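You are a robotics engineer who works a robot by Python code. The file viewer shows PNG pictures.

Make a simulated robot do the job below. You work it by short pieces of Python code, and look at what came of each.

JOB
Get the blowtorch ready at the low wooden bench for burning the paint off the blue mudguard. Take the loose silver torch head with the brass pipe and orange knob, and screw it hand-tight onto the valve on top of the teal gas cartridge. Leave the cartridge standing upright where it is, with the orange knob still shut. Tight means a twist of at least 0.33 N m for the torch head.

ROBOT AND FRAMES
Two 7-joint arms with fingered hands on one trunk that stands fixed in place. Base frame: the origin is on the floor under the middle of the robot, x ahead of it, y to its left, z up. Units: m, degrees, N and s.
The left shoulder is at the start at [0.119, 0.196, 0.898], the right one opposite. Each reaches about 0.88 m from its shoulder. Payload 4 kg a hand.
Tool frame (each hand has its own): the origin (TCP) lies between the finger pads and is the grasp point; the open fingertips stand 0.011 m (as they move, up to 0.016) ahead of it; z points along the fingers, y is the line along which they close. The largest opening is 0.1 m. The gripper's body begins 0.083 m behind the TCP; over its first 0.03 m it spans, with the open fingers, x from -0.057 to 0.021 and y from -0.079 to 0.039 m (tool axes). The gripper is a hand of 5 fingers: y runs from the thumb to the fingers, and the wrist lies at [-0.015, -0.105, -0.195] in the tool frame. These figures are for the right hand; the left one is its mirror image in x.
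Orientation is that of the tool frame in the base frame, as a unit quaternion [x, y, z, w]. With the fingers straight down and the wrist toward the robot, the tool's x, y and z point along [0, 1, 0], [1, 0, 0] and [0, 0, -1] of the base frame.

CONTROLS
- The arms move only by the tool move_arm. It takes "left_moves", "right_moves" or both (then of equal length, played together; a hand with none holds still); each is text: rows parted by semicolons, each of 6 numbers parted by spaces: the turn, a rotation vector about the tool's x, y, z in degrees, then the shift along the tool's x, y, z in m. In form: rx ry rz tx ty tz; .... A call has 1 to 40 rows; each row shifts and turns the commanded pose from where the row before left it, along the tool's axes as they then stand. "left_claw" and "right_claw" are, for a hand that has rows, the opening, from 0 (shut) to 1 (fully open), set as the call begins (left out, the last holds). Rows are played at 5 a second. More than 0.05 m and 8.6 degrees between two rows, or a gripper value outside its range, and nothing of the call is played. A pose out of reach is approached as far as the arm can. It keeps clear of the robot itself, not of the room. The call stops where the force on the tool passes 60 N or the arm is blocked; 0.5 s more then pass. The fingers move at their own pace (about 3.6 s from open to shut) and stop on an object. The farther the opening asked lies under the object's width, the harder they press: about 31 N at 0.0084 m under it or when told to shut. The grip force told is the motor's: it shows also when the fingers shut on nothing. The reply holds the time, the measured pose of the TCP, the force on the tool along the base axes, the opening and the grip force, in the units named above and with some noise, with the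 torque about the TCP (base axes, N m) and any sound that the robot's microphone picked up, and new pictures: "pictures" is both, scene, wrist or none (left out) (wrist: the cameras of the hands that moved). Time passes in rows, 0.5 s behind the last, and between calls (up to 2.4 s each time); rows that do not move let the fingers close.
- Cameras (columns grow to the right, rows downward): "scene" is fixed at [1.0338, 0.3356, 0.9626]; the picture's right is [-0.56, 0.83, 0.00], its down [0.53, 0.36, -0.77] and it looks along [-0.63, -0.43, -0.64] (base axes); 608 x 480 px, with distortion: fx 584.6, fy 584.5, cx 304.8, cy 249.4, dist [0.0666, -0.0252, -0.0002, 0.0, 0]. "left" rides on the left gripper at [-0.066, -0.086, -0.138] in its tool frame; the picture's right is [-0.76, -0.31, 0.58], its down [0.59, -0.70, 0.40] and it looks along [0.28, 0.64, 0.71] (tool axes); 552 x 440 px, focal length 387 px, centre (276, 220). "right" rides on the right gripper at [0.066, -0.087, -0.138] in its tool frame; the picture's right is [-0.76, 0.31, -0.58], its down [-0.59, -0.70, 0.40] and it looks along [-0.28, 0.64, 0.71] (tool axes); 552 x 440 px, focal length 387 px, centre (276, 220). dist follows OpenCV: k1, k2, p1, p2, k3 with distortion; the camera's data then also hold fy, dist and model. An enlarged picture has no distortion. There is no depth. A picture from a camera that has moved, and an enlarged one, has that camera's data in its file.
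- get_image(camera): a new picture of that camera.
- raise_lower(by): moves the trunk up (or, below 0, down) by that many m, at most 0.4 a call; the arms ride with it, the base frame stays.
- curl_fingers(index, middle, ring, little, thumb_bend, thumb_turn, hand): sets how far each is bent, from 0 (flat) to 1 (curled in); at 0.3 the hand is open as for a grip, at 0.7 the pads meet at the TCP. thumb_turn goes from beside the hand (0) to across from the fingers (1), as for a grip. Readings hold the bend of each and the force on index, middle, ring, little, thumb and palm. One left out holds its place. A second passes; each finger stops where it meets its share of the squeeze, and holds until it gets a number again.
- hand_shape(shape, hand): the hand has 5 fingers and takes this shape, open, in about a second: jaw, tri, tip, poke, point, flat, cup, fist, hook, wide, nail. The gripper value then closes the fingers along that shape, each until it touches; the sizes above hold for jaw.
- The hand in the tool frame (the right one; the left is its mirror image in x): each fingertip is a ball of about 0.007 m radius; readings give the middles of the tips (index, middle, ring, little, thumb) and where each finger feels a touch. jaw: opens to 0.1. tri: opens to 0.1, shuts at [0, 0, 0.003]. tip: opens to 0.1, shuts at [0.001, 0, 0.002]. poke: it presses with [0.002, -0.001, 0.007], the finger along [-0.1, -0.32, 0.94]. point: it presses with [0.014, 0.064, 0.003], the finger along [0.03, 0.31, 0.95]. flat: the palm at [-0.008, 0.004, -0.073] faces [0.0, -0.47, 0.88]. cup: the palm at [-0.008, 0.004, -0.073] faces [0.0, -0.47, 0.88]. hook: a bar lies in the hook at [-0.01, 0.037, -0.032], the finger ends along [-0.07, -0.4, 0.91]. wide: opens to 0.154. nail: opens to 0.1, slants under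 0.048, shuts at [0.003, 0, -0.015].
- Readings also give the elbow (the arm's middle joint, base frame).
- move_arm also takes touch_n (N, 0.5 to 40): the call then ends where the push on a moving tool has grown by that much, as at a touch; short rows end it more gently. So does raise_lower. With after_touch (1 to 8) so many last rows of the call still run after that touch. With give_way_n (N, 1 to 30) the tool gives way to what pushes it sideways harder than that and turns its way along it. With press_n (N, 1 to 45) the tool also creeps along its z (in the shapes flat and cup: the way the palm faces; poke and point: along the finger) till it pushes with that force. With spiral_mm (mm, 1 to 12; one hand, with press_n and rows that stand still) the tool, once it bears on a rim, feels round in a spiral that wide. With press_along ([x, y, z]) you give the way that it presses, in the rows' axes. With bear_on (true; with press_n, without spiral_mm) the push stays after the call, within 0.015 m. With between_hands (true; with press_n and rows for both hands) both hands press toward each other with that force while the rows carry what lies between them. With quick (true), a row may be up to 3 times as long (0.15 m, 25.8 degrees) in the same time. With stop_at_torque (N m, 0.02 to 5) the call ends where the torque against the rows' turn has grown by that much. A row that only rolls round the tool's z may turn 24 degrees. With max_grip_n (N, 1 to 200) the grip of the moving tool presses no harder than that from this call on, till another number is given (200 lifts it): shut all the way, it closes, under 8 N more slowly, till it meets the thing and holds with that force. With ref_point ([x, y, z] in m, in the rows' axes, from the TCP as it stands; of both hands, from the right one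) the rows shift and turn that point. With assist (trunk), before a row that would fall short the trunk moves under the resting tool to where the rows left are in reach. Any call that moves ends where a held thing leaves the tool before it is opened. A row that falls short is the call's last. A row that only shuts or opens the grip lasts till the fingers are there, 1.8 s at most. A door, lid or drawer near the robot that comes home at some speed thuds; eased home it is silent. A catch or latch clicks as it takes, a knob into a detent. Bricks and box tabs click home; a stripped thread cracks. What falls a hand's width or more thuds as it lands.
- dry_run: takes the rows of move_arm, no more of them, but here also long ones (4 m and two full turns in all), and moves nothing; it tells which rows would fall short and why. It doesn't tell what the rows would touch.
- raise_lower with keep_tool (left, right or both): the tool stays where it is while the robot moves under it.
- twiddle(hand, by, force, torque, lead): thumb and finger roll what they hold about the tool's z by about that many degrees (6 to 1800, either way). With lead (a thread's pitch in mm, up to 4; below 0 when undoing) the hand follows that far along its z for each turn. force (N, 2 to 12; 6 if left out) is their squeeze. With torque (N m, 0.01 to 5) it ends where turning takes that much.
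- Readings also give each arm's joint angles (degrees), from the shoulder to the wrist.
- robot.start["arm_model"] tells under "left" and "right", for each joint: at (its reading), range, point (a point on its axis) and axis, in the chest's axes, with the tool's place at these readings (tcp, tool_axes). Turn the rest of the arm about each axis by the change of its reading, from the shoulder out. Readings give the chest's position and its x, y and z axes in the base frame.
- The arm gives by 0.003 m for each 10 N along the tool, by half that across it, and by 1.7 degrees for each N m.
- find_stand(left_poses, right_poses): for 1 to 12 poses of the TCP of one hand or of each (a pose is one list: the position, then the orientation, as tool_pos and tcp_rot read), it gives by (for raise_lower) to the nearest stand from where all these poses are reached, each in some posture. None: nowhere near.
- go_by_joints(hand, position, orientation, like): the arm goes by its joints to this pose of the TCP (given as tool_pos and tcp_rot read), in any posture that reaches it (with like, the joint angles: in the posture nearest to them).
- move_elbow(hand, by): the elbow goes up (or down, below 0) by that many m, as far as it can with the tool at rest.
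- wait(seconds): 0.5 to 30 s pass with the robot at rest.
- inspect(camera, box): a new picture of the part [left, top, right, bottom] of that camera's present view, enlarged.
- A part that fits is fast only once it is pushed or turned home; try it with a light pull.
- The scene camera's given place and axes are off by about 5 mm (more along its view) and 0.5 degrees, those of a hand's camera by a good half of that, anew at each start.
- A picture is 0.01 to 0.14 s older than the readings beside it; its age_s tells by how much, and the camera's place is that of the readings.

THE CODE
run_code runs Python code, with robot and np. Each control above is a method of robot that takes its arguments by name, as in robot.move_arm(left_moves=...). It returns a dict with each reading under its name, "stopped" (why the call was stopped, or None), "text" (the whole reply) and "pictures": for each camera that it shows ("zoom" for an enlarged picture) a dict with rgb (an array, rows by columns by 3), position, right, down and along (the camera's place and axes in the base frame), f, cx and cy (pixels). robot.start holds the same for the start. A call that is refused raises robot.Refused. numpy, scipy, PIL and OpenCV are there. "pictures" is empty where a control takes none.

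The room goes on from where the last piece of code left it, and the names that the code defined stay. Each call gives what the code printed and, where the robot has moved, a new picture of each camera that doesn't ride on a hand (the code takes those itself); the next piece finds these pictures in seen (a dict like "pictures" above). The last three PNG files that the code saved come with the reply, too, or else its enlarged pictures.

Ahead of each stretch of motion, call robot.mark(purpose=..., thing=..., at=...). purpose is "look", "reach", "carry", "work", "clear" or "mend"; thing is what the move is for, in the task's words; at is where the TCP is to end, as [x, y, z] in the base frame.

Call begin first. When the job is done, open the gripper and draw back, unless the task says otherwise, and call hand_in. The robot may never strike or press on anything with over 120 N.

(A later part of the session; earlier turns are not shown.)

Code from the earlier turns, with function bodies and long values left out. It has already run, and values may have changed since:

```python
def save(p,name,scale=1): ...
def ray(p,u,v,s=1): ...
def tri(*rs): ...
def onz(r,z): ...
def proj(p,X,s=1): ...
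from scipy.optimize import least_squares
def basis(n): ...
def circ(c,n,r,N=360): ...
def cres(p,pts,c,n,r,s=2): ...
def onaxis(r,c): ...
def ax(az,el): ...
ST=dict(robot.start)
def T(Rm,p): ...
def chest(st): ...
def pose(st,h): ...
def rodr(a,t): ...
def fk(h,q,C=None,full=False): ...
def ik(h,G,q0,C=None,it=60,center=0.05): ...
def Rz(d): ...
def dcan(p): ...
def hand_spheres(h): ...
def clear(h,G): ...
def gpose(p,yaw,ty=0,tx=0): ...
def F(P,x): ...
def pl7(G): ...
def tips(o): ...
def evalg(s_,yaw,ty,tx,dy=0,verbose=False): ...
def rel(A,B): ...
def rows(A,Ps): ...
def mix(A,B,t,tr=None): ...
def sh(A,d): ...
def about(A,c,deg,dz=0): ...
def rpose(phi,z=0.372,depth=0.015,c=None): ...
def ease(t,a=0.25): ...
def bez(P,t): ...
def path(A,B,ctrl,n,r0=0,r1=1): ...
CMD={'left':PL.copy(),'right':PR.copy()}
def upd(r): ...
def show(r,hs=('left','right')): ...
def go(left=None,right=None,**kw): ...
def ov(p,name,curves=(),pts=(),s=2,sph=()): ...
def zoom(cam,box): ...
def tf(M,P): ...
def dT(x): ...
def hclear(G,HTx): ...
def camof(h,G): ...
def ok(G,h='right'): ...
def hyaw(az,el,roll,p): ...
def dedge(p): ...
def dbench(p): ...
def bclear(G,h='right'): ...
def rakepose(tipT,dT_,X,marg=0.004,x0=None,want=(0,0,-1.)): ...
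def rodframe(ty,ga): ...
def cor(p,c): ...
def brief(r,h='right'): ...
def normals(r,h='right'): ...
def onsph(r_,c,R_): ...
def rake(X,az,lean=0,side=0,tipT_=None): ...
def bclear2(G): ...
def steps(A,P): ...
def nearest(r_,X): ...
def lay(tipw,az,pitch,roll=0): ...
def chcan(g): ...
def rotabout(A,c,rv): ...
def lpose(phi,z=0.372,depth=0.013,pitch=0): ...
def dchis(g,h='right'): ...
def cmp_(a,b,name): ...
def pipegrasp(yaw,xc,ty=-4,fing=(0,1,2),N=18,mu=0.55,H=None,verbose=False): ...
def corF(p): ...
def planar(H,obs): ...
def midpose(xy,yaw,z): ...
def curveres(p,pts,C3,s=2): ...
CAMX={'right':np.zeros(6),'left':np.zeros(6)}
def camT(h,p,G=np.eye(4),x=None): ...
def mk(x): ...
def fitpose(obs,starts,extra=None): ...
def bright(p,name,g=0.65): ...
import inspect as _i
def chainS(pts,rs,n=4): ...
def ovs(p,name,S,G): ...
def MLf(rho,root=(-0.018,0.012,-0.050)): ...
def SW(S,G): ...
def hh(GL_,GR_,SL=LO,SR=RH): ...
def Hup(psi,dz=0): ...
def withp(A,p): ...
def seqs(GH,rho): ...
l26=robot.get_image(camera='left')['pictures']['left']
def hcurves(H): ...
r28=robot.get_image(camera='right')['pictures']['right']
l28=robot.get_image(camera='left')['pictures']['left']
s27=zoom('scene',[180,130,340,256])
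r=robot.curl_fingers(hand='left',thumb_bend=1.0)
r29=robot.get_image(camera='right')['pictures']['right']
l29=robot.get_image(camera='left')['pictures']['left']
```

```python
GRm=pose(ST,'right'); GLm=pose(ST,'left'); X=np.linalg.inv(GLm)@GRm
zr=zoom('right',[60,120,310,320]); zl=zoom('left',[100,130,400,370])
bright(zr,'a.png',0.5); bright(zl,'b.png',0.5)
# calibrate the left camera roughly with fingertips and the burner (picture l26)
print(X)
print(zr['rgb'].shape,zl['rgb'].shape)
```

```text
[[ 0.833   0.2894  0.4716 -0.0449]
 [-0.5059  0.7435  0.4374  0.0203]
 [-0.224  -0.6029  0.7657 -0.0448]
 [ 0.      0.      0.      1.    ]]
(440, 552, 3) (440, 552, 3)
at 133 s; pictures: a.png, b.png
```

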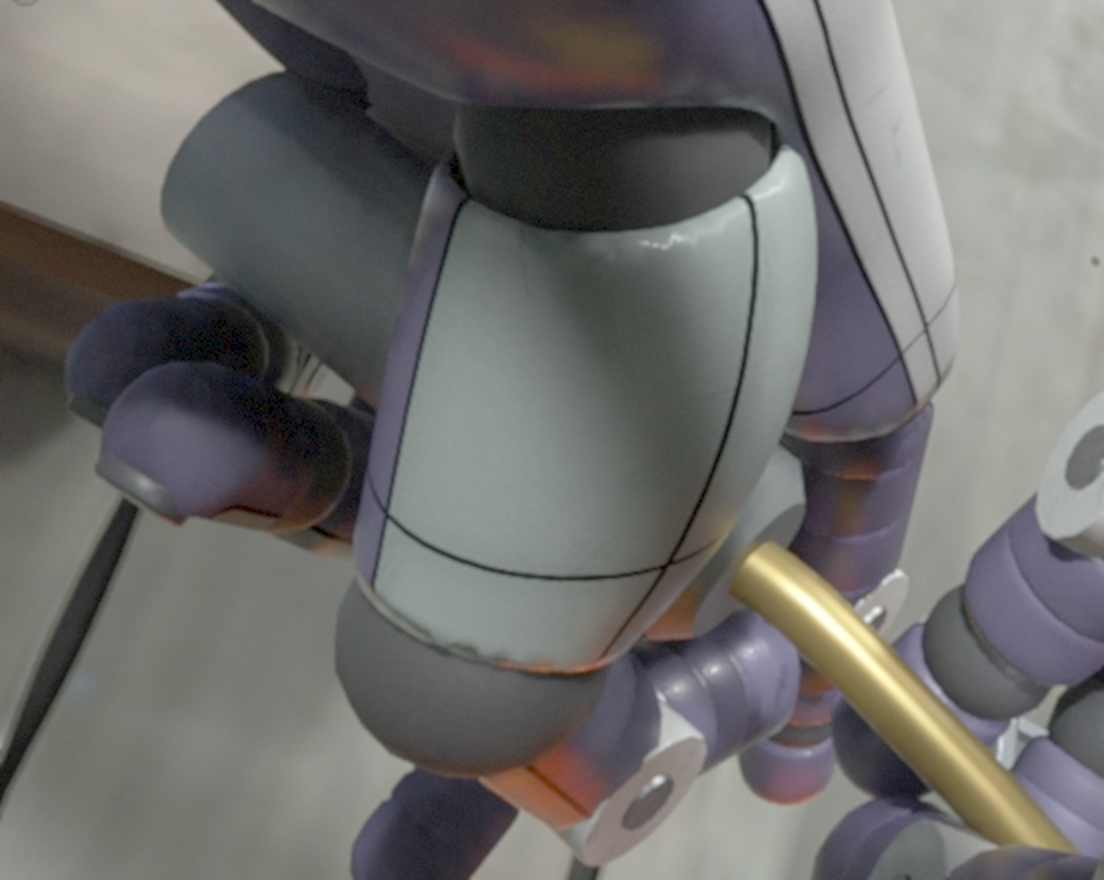

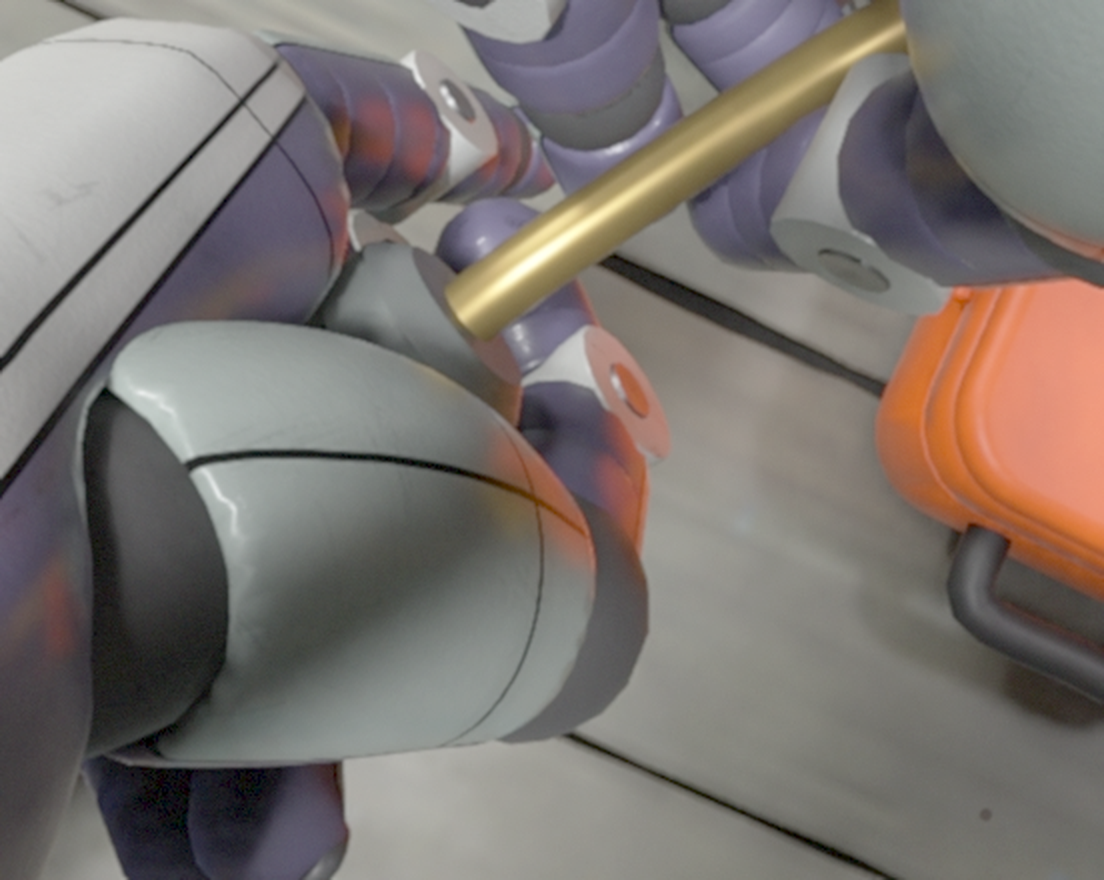

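```python
tl=np.array([[-0.0059,0.0426,0.0033],[0.0121,0.0425,0.0041],[-0.0007,-0.0437,0.002]]); px=np.array([[543,455],[493,494],[652,795]])
def fcal(x):
    c=camT('left',l26,np.eye(4),x); return np.r_[np.concatenate([np.ravel(proj(c,t,2))[:2]-q for t,q in zip(tl,px)])/2.,x[:3]/0.005,x[3:]/0.003]
sol=least_squares(fcal,np.zeros(6)); print(sol.x,sol.fun[:6]); CAMX['left']=sol.x
cl_=camT('left',zl); cr_=camT('right',zr,X)
def T2(a,b): return tri(ray(cr_,*a,2),ray(cl_,*b,2))
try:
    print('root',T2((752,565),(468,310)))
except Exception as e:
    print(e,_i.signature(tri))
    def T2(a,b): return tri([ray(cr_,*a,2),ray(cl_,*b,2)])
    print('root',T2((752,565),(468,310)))
print('IP',T2((650,800),(630,390)))
print('MCP',T2((470,645),(520,610)))
print('idxPIP',T2((875,615),(457,98)))
o,d=ray(cr_,245,165,2); rt=T2((752,565),(468,310))[0]
for s_ in np.arange(0.14,0.22,0.005):
    P=o+s_*d; print(round(s_,3),P,np.linalg.norm(P-rt).round(4))
```

```text
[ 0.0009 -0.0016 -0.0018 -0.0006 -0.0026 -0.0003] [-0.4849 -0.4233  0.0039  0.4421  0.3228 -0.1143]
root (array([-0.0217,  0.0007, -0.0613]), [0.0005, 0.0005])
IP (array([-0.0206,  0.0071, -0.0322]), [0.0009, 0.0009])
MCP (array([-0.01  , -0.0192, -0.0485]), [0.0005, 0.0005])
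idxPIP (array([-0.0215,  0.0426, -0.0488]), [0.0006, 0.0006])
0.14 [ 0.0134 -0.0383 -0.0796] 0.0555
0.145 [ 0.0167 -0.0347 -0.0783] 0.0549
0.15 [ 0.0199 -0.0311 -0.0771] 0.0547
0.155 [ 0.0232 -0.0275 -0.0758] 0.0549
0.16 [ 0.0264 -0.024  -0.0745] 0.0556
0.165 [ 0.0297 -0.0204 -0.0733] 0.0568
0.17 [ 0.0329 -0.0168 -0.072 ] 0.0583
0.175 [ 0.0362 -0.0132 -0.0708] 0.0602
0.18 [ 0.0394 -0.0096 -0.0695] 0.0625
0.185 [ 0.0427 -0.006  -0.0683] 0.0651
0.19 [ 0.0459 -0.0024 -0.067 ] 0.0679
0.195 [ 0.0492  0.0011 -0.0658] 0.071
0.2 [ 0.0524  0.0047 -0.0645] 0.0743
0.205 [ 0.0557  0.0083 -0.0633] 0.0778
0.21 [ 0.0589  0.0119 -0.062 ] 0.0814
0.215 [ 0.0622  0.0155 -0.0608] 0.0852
at 133 s; pictures: none, as the robot has not moved
```

```python
r=robot.curl_fingers(hand='left',middle=1.0); upd(r)
r=robot.curl_fingers(hand='right',middle=0.35,ring=0.3,little=0.15); upd(r); brief(r,'left'); brief(r,'right')
r30=robot.get_image(camera='right')['pictures']['right']; l30=robot.get_image(camera='left')['pictures']['left']
bright(r30,'a.png'); bright(l30,'b.png')
s28=zoom('scene',[180,140,320,250]); bright(s28,'c.png')
```

```text
t 135.6 None []
   tool_pos [0.3988, -0.1793, 0.3822]
   force [-0.8, -0.7, 0.0]
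   mean force [-0.21, -0.09, -0.06]
   torque [0.0, 0.02, 0.01]
   bend [0.15, 1.0, 1.0, 0.99, 1.0, 0.93]
   finger forces [0.0, 0.1, 0.0, 0.0, 0.1, 0.0]
   fingertips [[-0.0101, 0.0758, -0.0106], [0.0104, -0.0196, -0.0447], [0.0228, -0.0226, -0.0523], [0.0335, -0.0181, -0.053], [-0.0123, 0.0327, -0.0356]]
t 135.6 None []
   tool_pos [0.4512, -0.1949, 0.4205]
   force [1.1, 0.2, -0.4]
   mean force [0.3, -0.17, -0.32]
   torque [0.01, -0.02, 0.02]
   bend [0.71, 0.51, 0.44, 0.16, 0.71, 1.0]
   finger forces [0.3, 0.0, 0.0, 0.0, 2.3, 0.0]
   fingertips [[0.0072, 0.0057, 0.0011], [-0.0099, 0.0292, 0.0071], [-0.0265, 0.0396, 0.0028], [-0.0481, 0.0644, -0.0294], [-0.0012, -0.005, 0.0009]]
   touch [[0.0086, 0.0021, -0.0109], None, None, None, [-0.0003, -0.0028, -0.0059]]
at 136 s; pictures: scene, a.png, b.png, c.png
```

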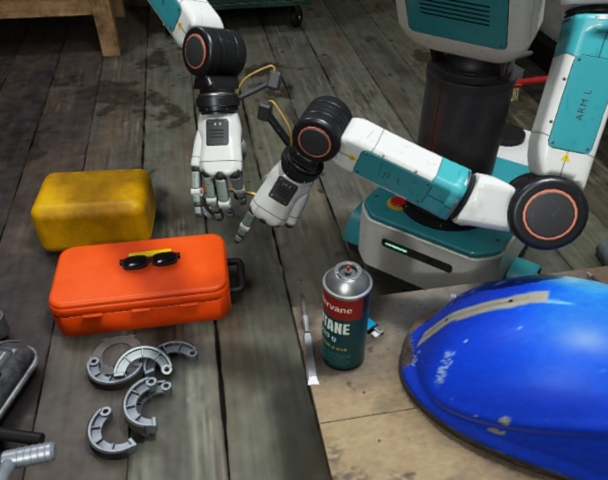

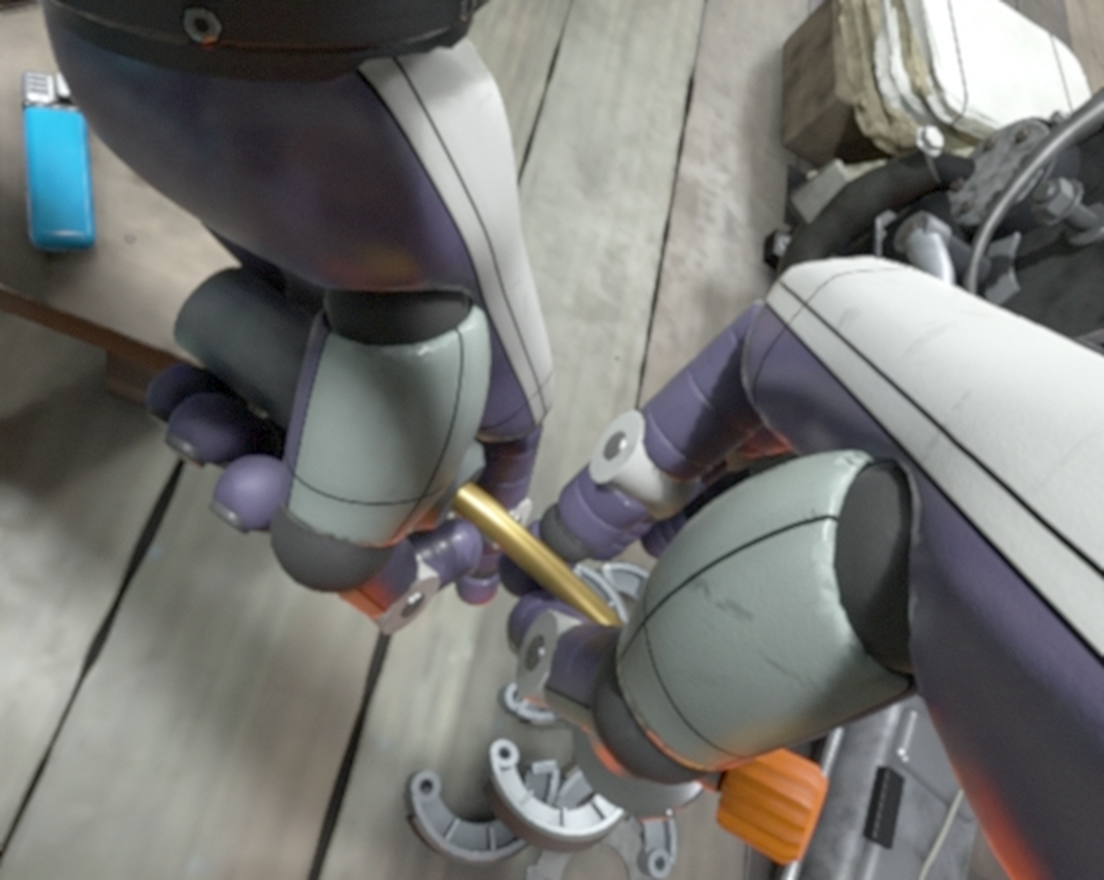

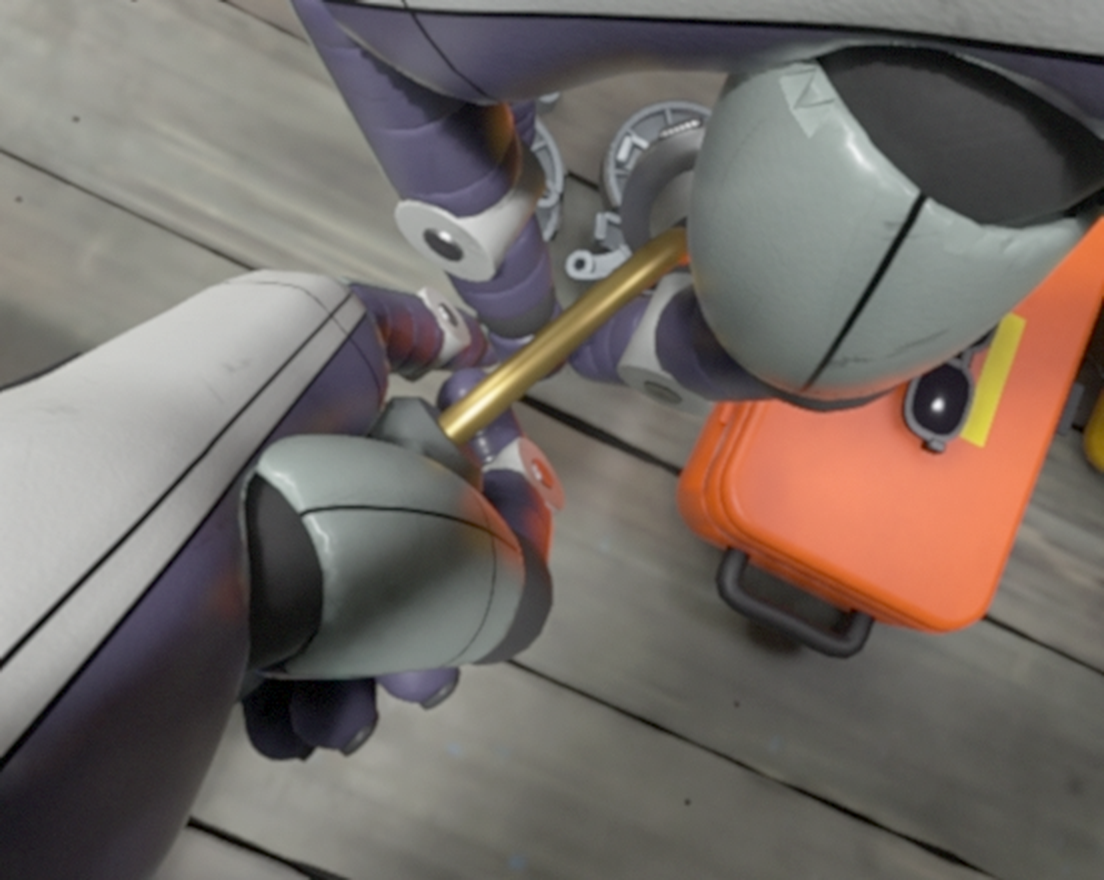

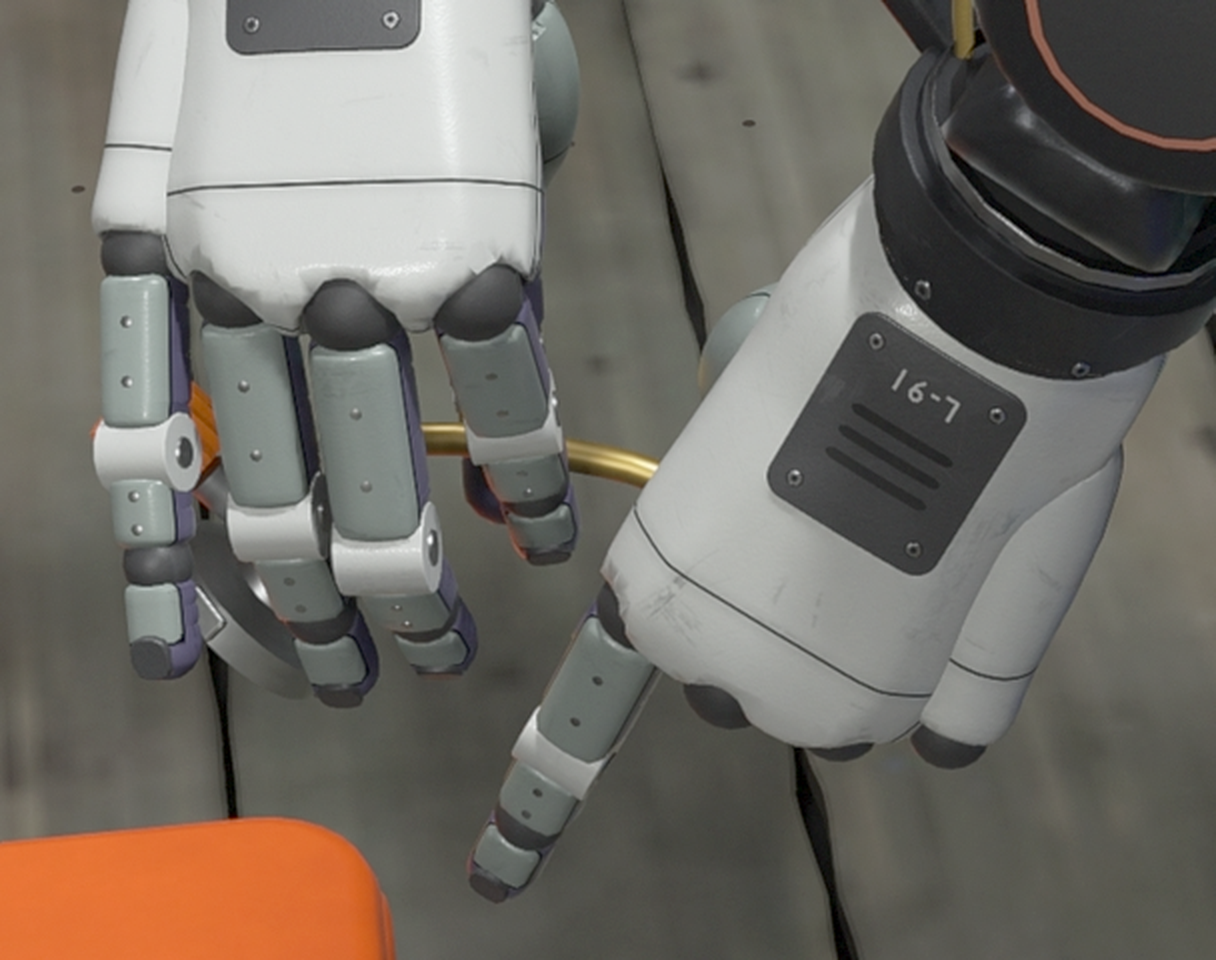

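```python
r=robot.wait(seconds=0.5); upd(r); brief(r,'left'); brief(r,'right')
r30=robot.get_image(camera='right')['pictures']['right']; l30=robot.get_image(camera='left')['pictures']['left']
bright(r30,'a.png'); bright(l30,'b.png')
s28=zoom('scene',[180,140,320,250]); bright(s28,'c.png')
```

```text
t 136.1 None []
   tool_pos [0.3989, -0.1792, 0.3822]
   force [0.0, 0.1, 0.5]
   mean force [-0.2, -0.18, 0.04]
   torque [0.01, 0.01, -0.01]
   bend [0.15, 1.0, 1.0, 0.99, 1.0, 0.93]
   finger forces [0.1, 0.1, 0.0, 0.0, 0.1, 0.0]
   fingertips [[-0.0101, 0.0758, -0.0106], [0.0104, -0.0196, -0.0447], [0.0228, -0.0226, -0.0523], [0.0335, -0.0181, -0.053], [-0.0123, 0.0327, -0.0356]]
t 136.1 None []
   tool_pos [0.4512, -0.195, 0.4205]
   force [0.4, 0.5, -0.2]
   mean force [0.27, -0.23, -0.47]
   torque [0.01, 0.0, -0.01]
   bend [0.71, 0.39, 0.34, 0.16, 0.7, 1.0]
   finger forces [1.2, 0.1, 0.0, 0.1, 1.3, 0.0]
   fingertips [[0.0073, 0.0035, 0.0012], [-0.0109, 0.0454, 0.0048], [-0.0267, 0.0517, 0.0012], [-0.0481, 0.0644, -0.0294], [-0.0005, -0.0079, 0.0019]]
   touch [[0.0068, -0.0006, -0.0051], None, None, None, [0.0006, -0.0038, -0.004]]
at 136 s; pictures: scene, a.png, b.png, c.png
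```

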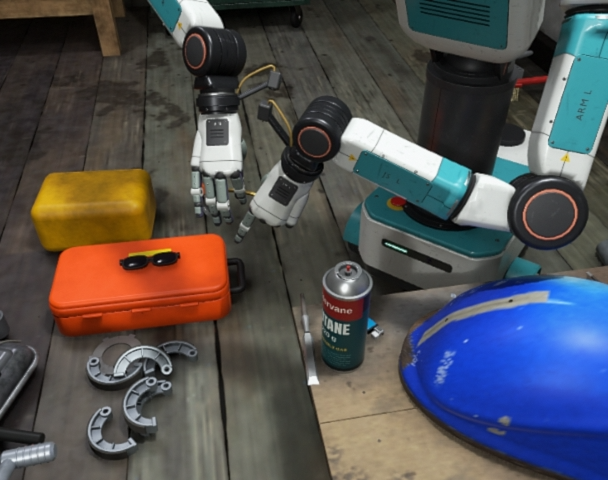

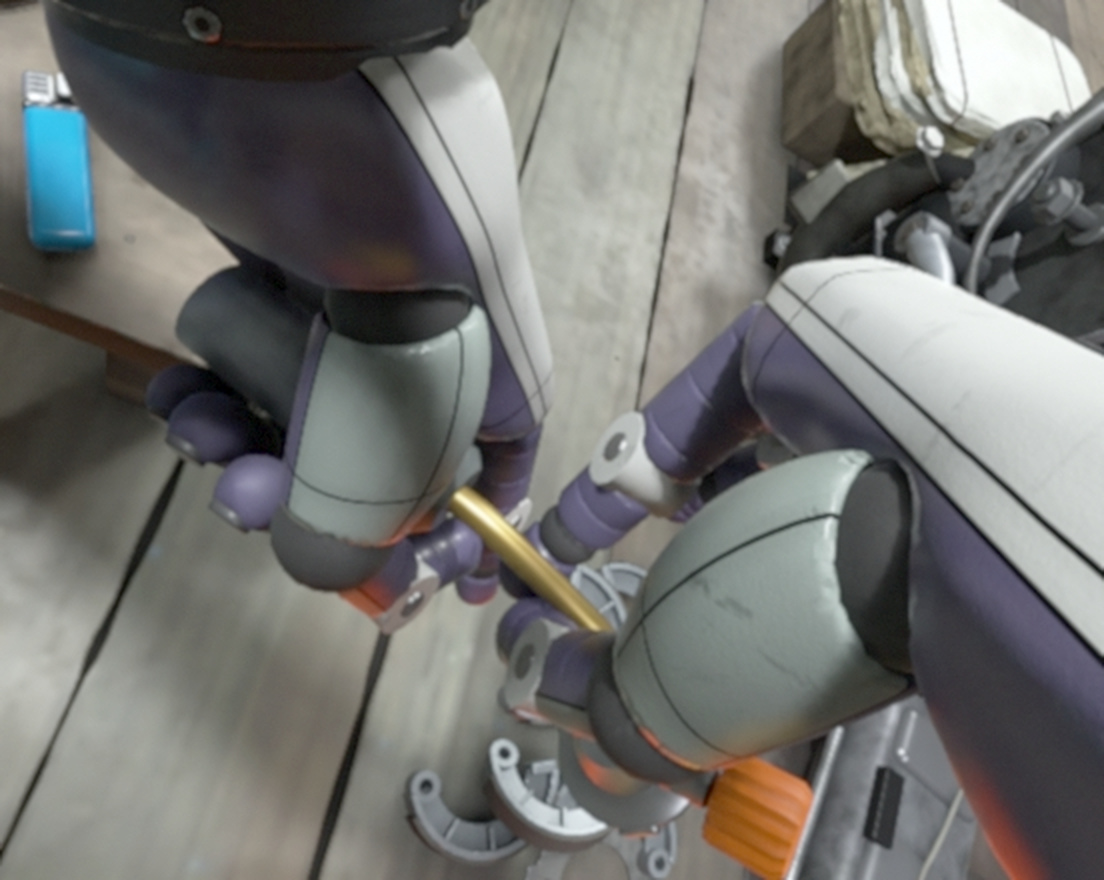

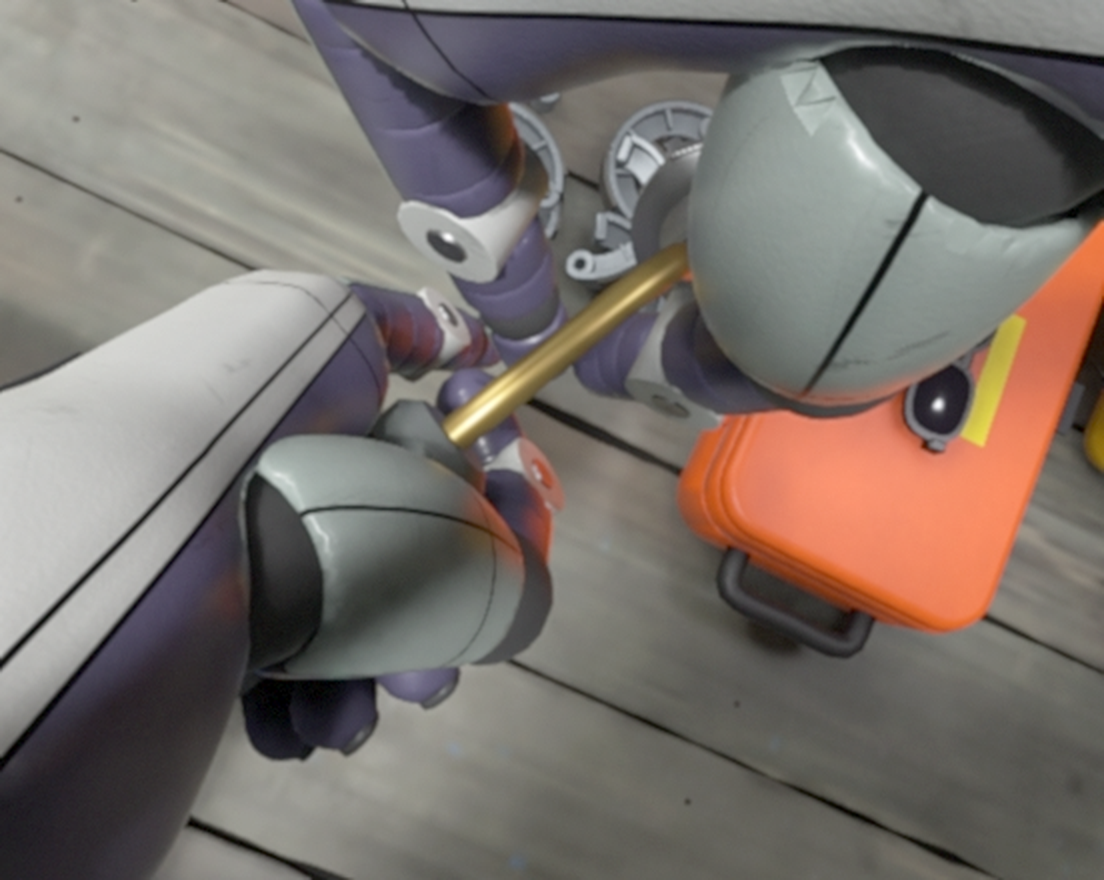

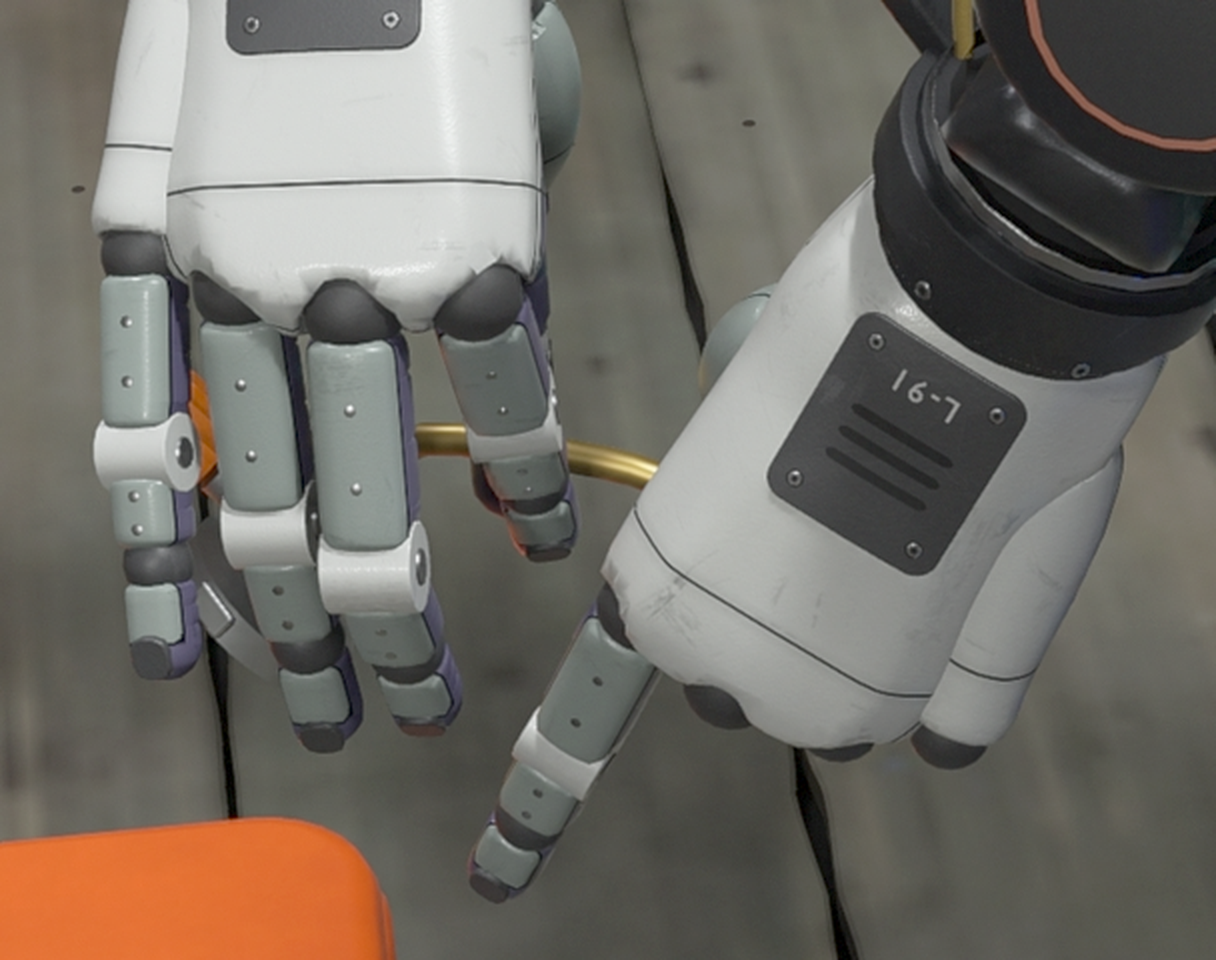

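```python
A=CMD['right']
PR=[sh(A,A[:3,:3]@np.array(v)) for v in [(0,0,0.001),(-0.001,0,0.003),(-0.004,0,0.005),(-0.009,0,0.006),(-0.015,0,0.006),(-0.020,0,0.005),(-0.022,0,0.005)]]
robot.mark(purpose='mend',thing='torch head',at=[float(x) for x in PR[-1][:3,3]])
r=go(right=PR,pictures='none'); print(r['stopped']); brief(r,'left'); brief(r,'right')
r31=robot.get_image(camera='right')['pictures']['right']; l31=robot.get_image(camera='left')['pictures']['left']
bright(r31,'a.png'); bright(l31,'b.png')
s29=zoom('scene',[170,140,310,250]); bright(s29,'c.png')
```

```text
stopped in row 2 (right hand): the held thing left the tool; the commanded pose is now the measured one
t 136.6 stopped in row 2 (right hand): the held thing left the tool; the commanded pose is now the measured one []
   tool_pos [0.3989, -0.1792, 0.3822]
   force [0.5, -0.7, 0.3]
   torque [-0.05, 0.02, -0.01]
   bend [0.15, 1.0, 1.0, 0.99, 1.0, 0.93]
   finger forces [0.1, 0.0, 0.0, 0.1, 0.1, 0.1]
   fingertips [[-0.0101, 0.0758, -0.0106], [0.0104, -0.0196, -0.0447], [0.0228, -0.0226, -0.0523], [0.0335, -0.0181, -0.053], [-0.0123, 0.0327, -0.0356]]
t 136.6 stopped in row 2 (right hand): the held thing left the tool; the commanded pose is now the measured one []
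   tool_pos [0.4516, -0.1953, 0.4186]
   force [-0.2, 0.3, -1.2]
   torque [0.0, -0.01, 0.0]
   bend [0.71, 0.35, 0.3, 0.16, 0.48, 1.0]
   finger forces [0.1, 0.0, 0.1, 0.0, 0.1, 0.1]
   fingertips [[0.0073, 0.0035, 0.0012], [-0.0107, 0.051, 0.0035], [-0.027, 0.0572, 0.0003], [-0.0481, 0.0644, -0.0294], [-0.0003, -0.0072, 0.0011]]
at 137 s; pictures: scene, a.png, b.png, c.png
```

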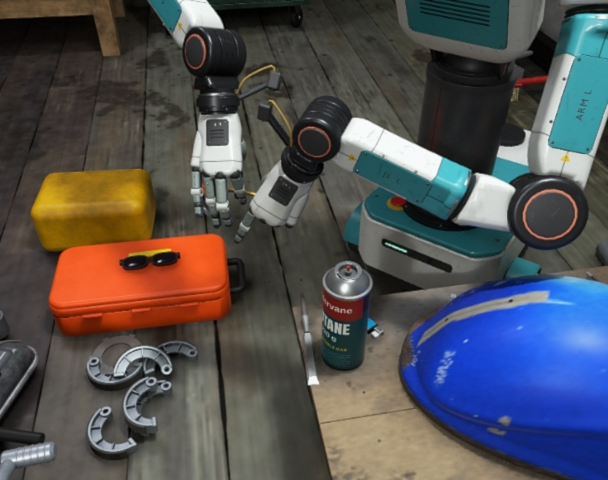

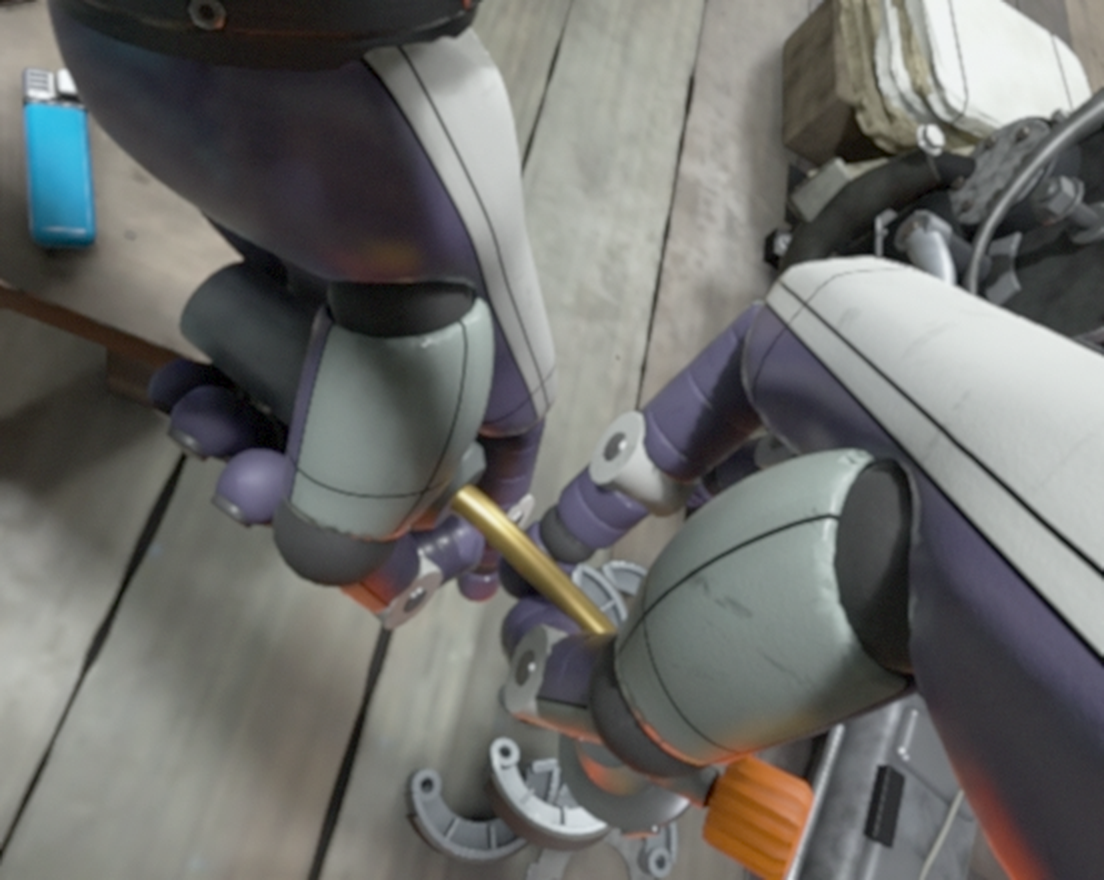

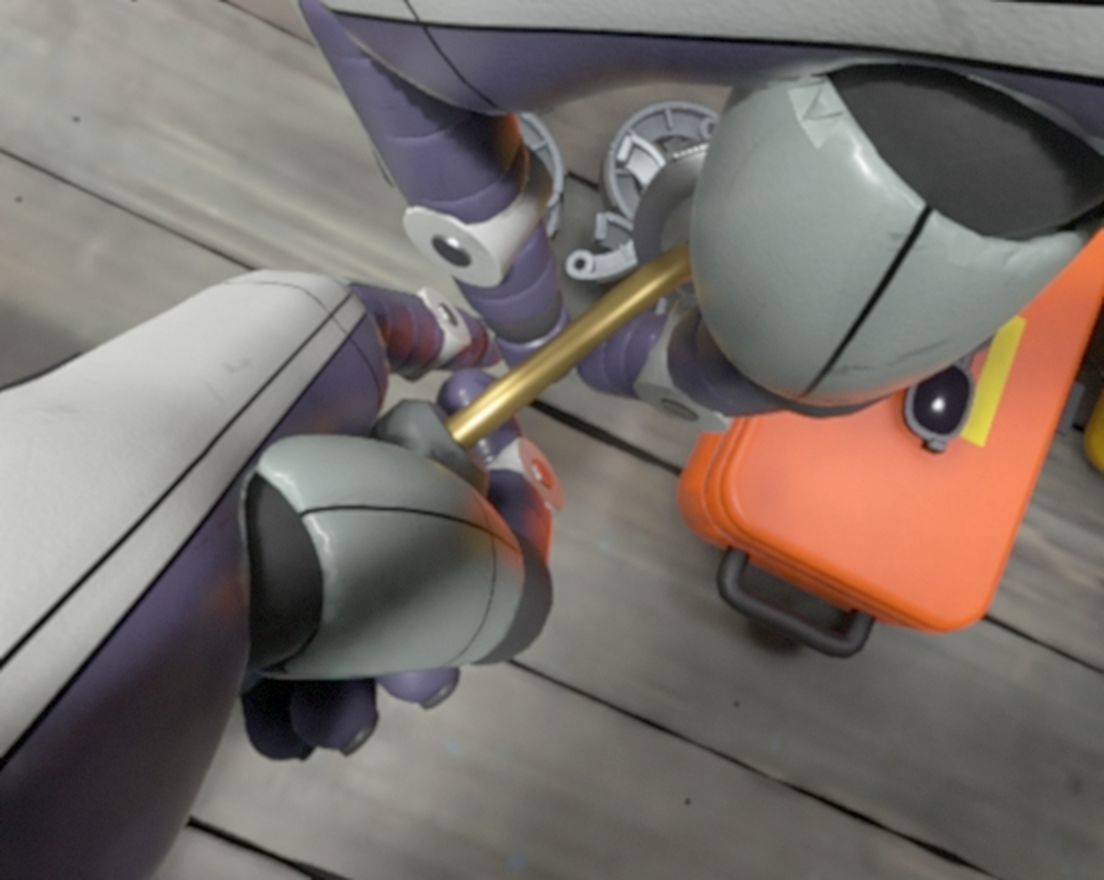

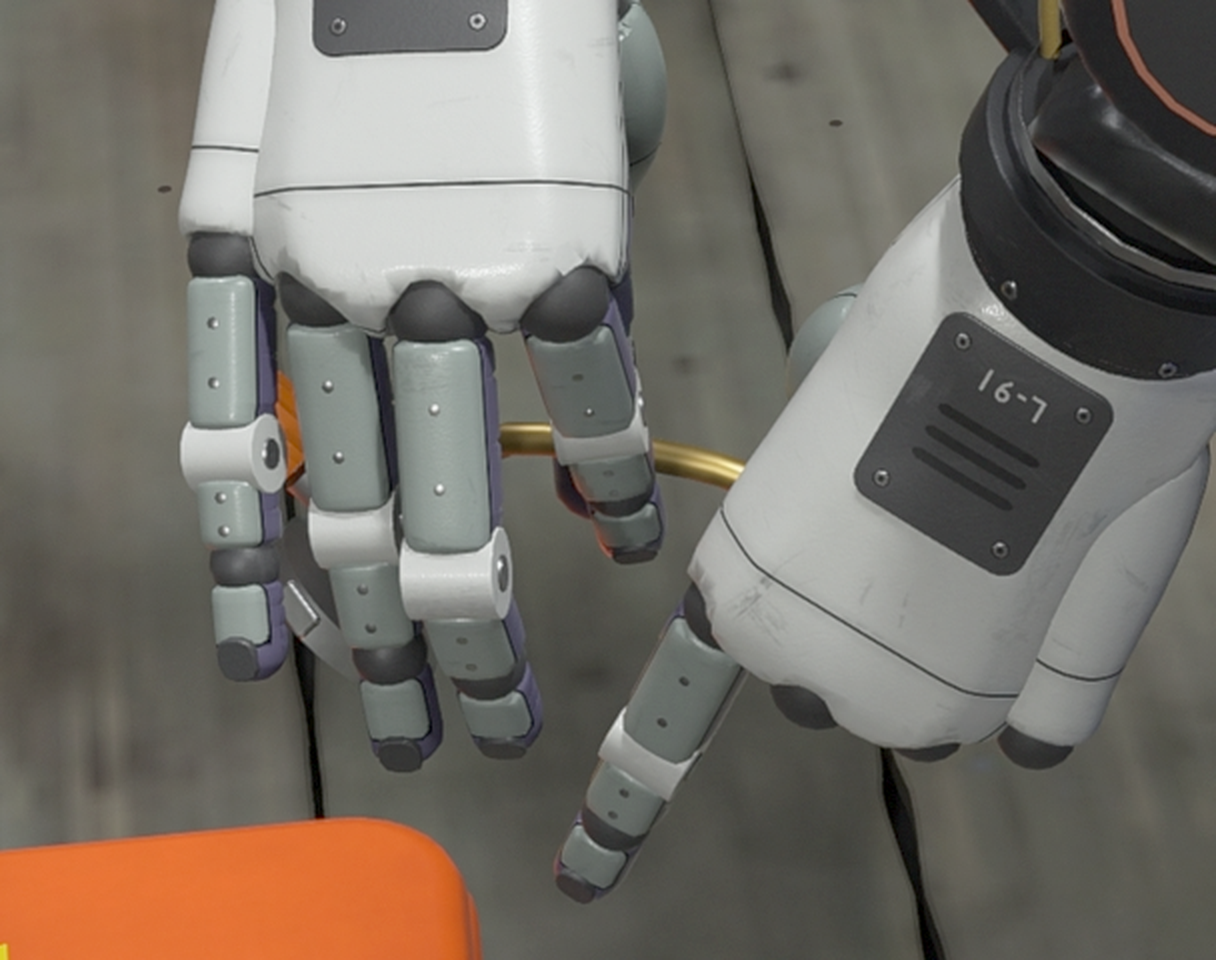

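```python
PR=[sh(A,A[:3,:3]@np.array(v)) for v in [(-0.002,0,0.0035),(-0.005,0,0.005),(-0.010,0,0.006),(-0.015,0,0.006),(-0.020,0,0.005),(-0.022,0,0.005)]]
r=go(right=PR,pictures='none'); print(r['stopped']); brief(r,'left'); brief(r,'right')
r31=robot.get_image(camera='right')['pictures']['right']; l31=robot.get_image(camera='left')['pictures']['left']
bright(r31,'a.png'); bright(l31,'b.png')
s29=zoom('scene',[170,140,310,250]); bright(s29,'c.png')
```

```text
None
t 138.7 None []
   tool_pos [0.3988, -0.1792, 0.3823]
   force [-0.7, -0.5, 0.0]
   torque [-0.01, 0.01, 0.0]
   bend [0.15, 1.0, 1.0, 0.99, 1.0, 0.92]
   finger forces [0.1, 0.1, 0.2, 0.0, 0.0, 0.1]
   fingertips [[-0.0101, 0.0758, -0.0106], [0.0104, -0.0196, -0.0447], [0.0228, -0.0226, -0.0523], [0.0335, -0.0181, -0.053], [-0.0129, 0.0328, -0.0346]]
t 138.7 None []
   tool_pos [0.4592, -0.2133, 0.4129]
   force [-0.1, 0.3, -1.8]
   torque [0.02, -0.01, -0.01]
   bend [0.71, 0.35, 0.3, 0.16, 0.47, 1.0]
   finger forces [0.1, 0.0, 0.0, 0.0, 0.0, 0.0]
   fingertips [[0.0073, 0.0035, 0.0012], [-0.0107, 0.051, 0.0035], [-0.027, 0.0572, 0.0003], [-0.0481, 0.0644, -0.0294], [-0.0015, -0.0071, 0.0008]]
at 139 s; pictures: scene, a.png, b.png, c.png
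```

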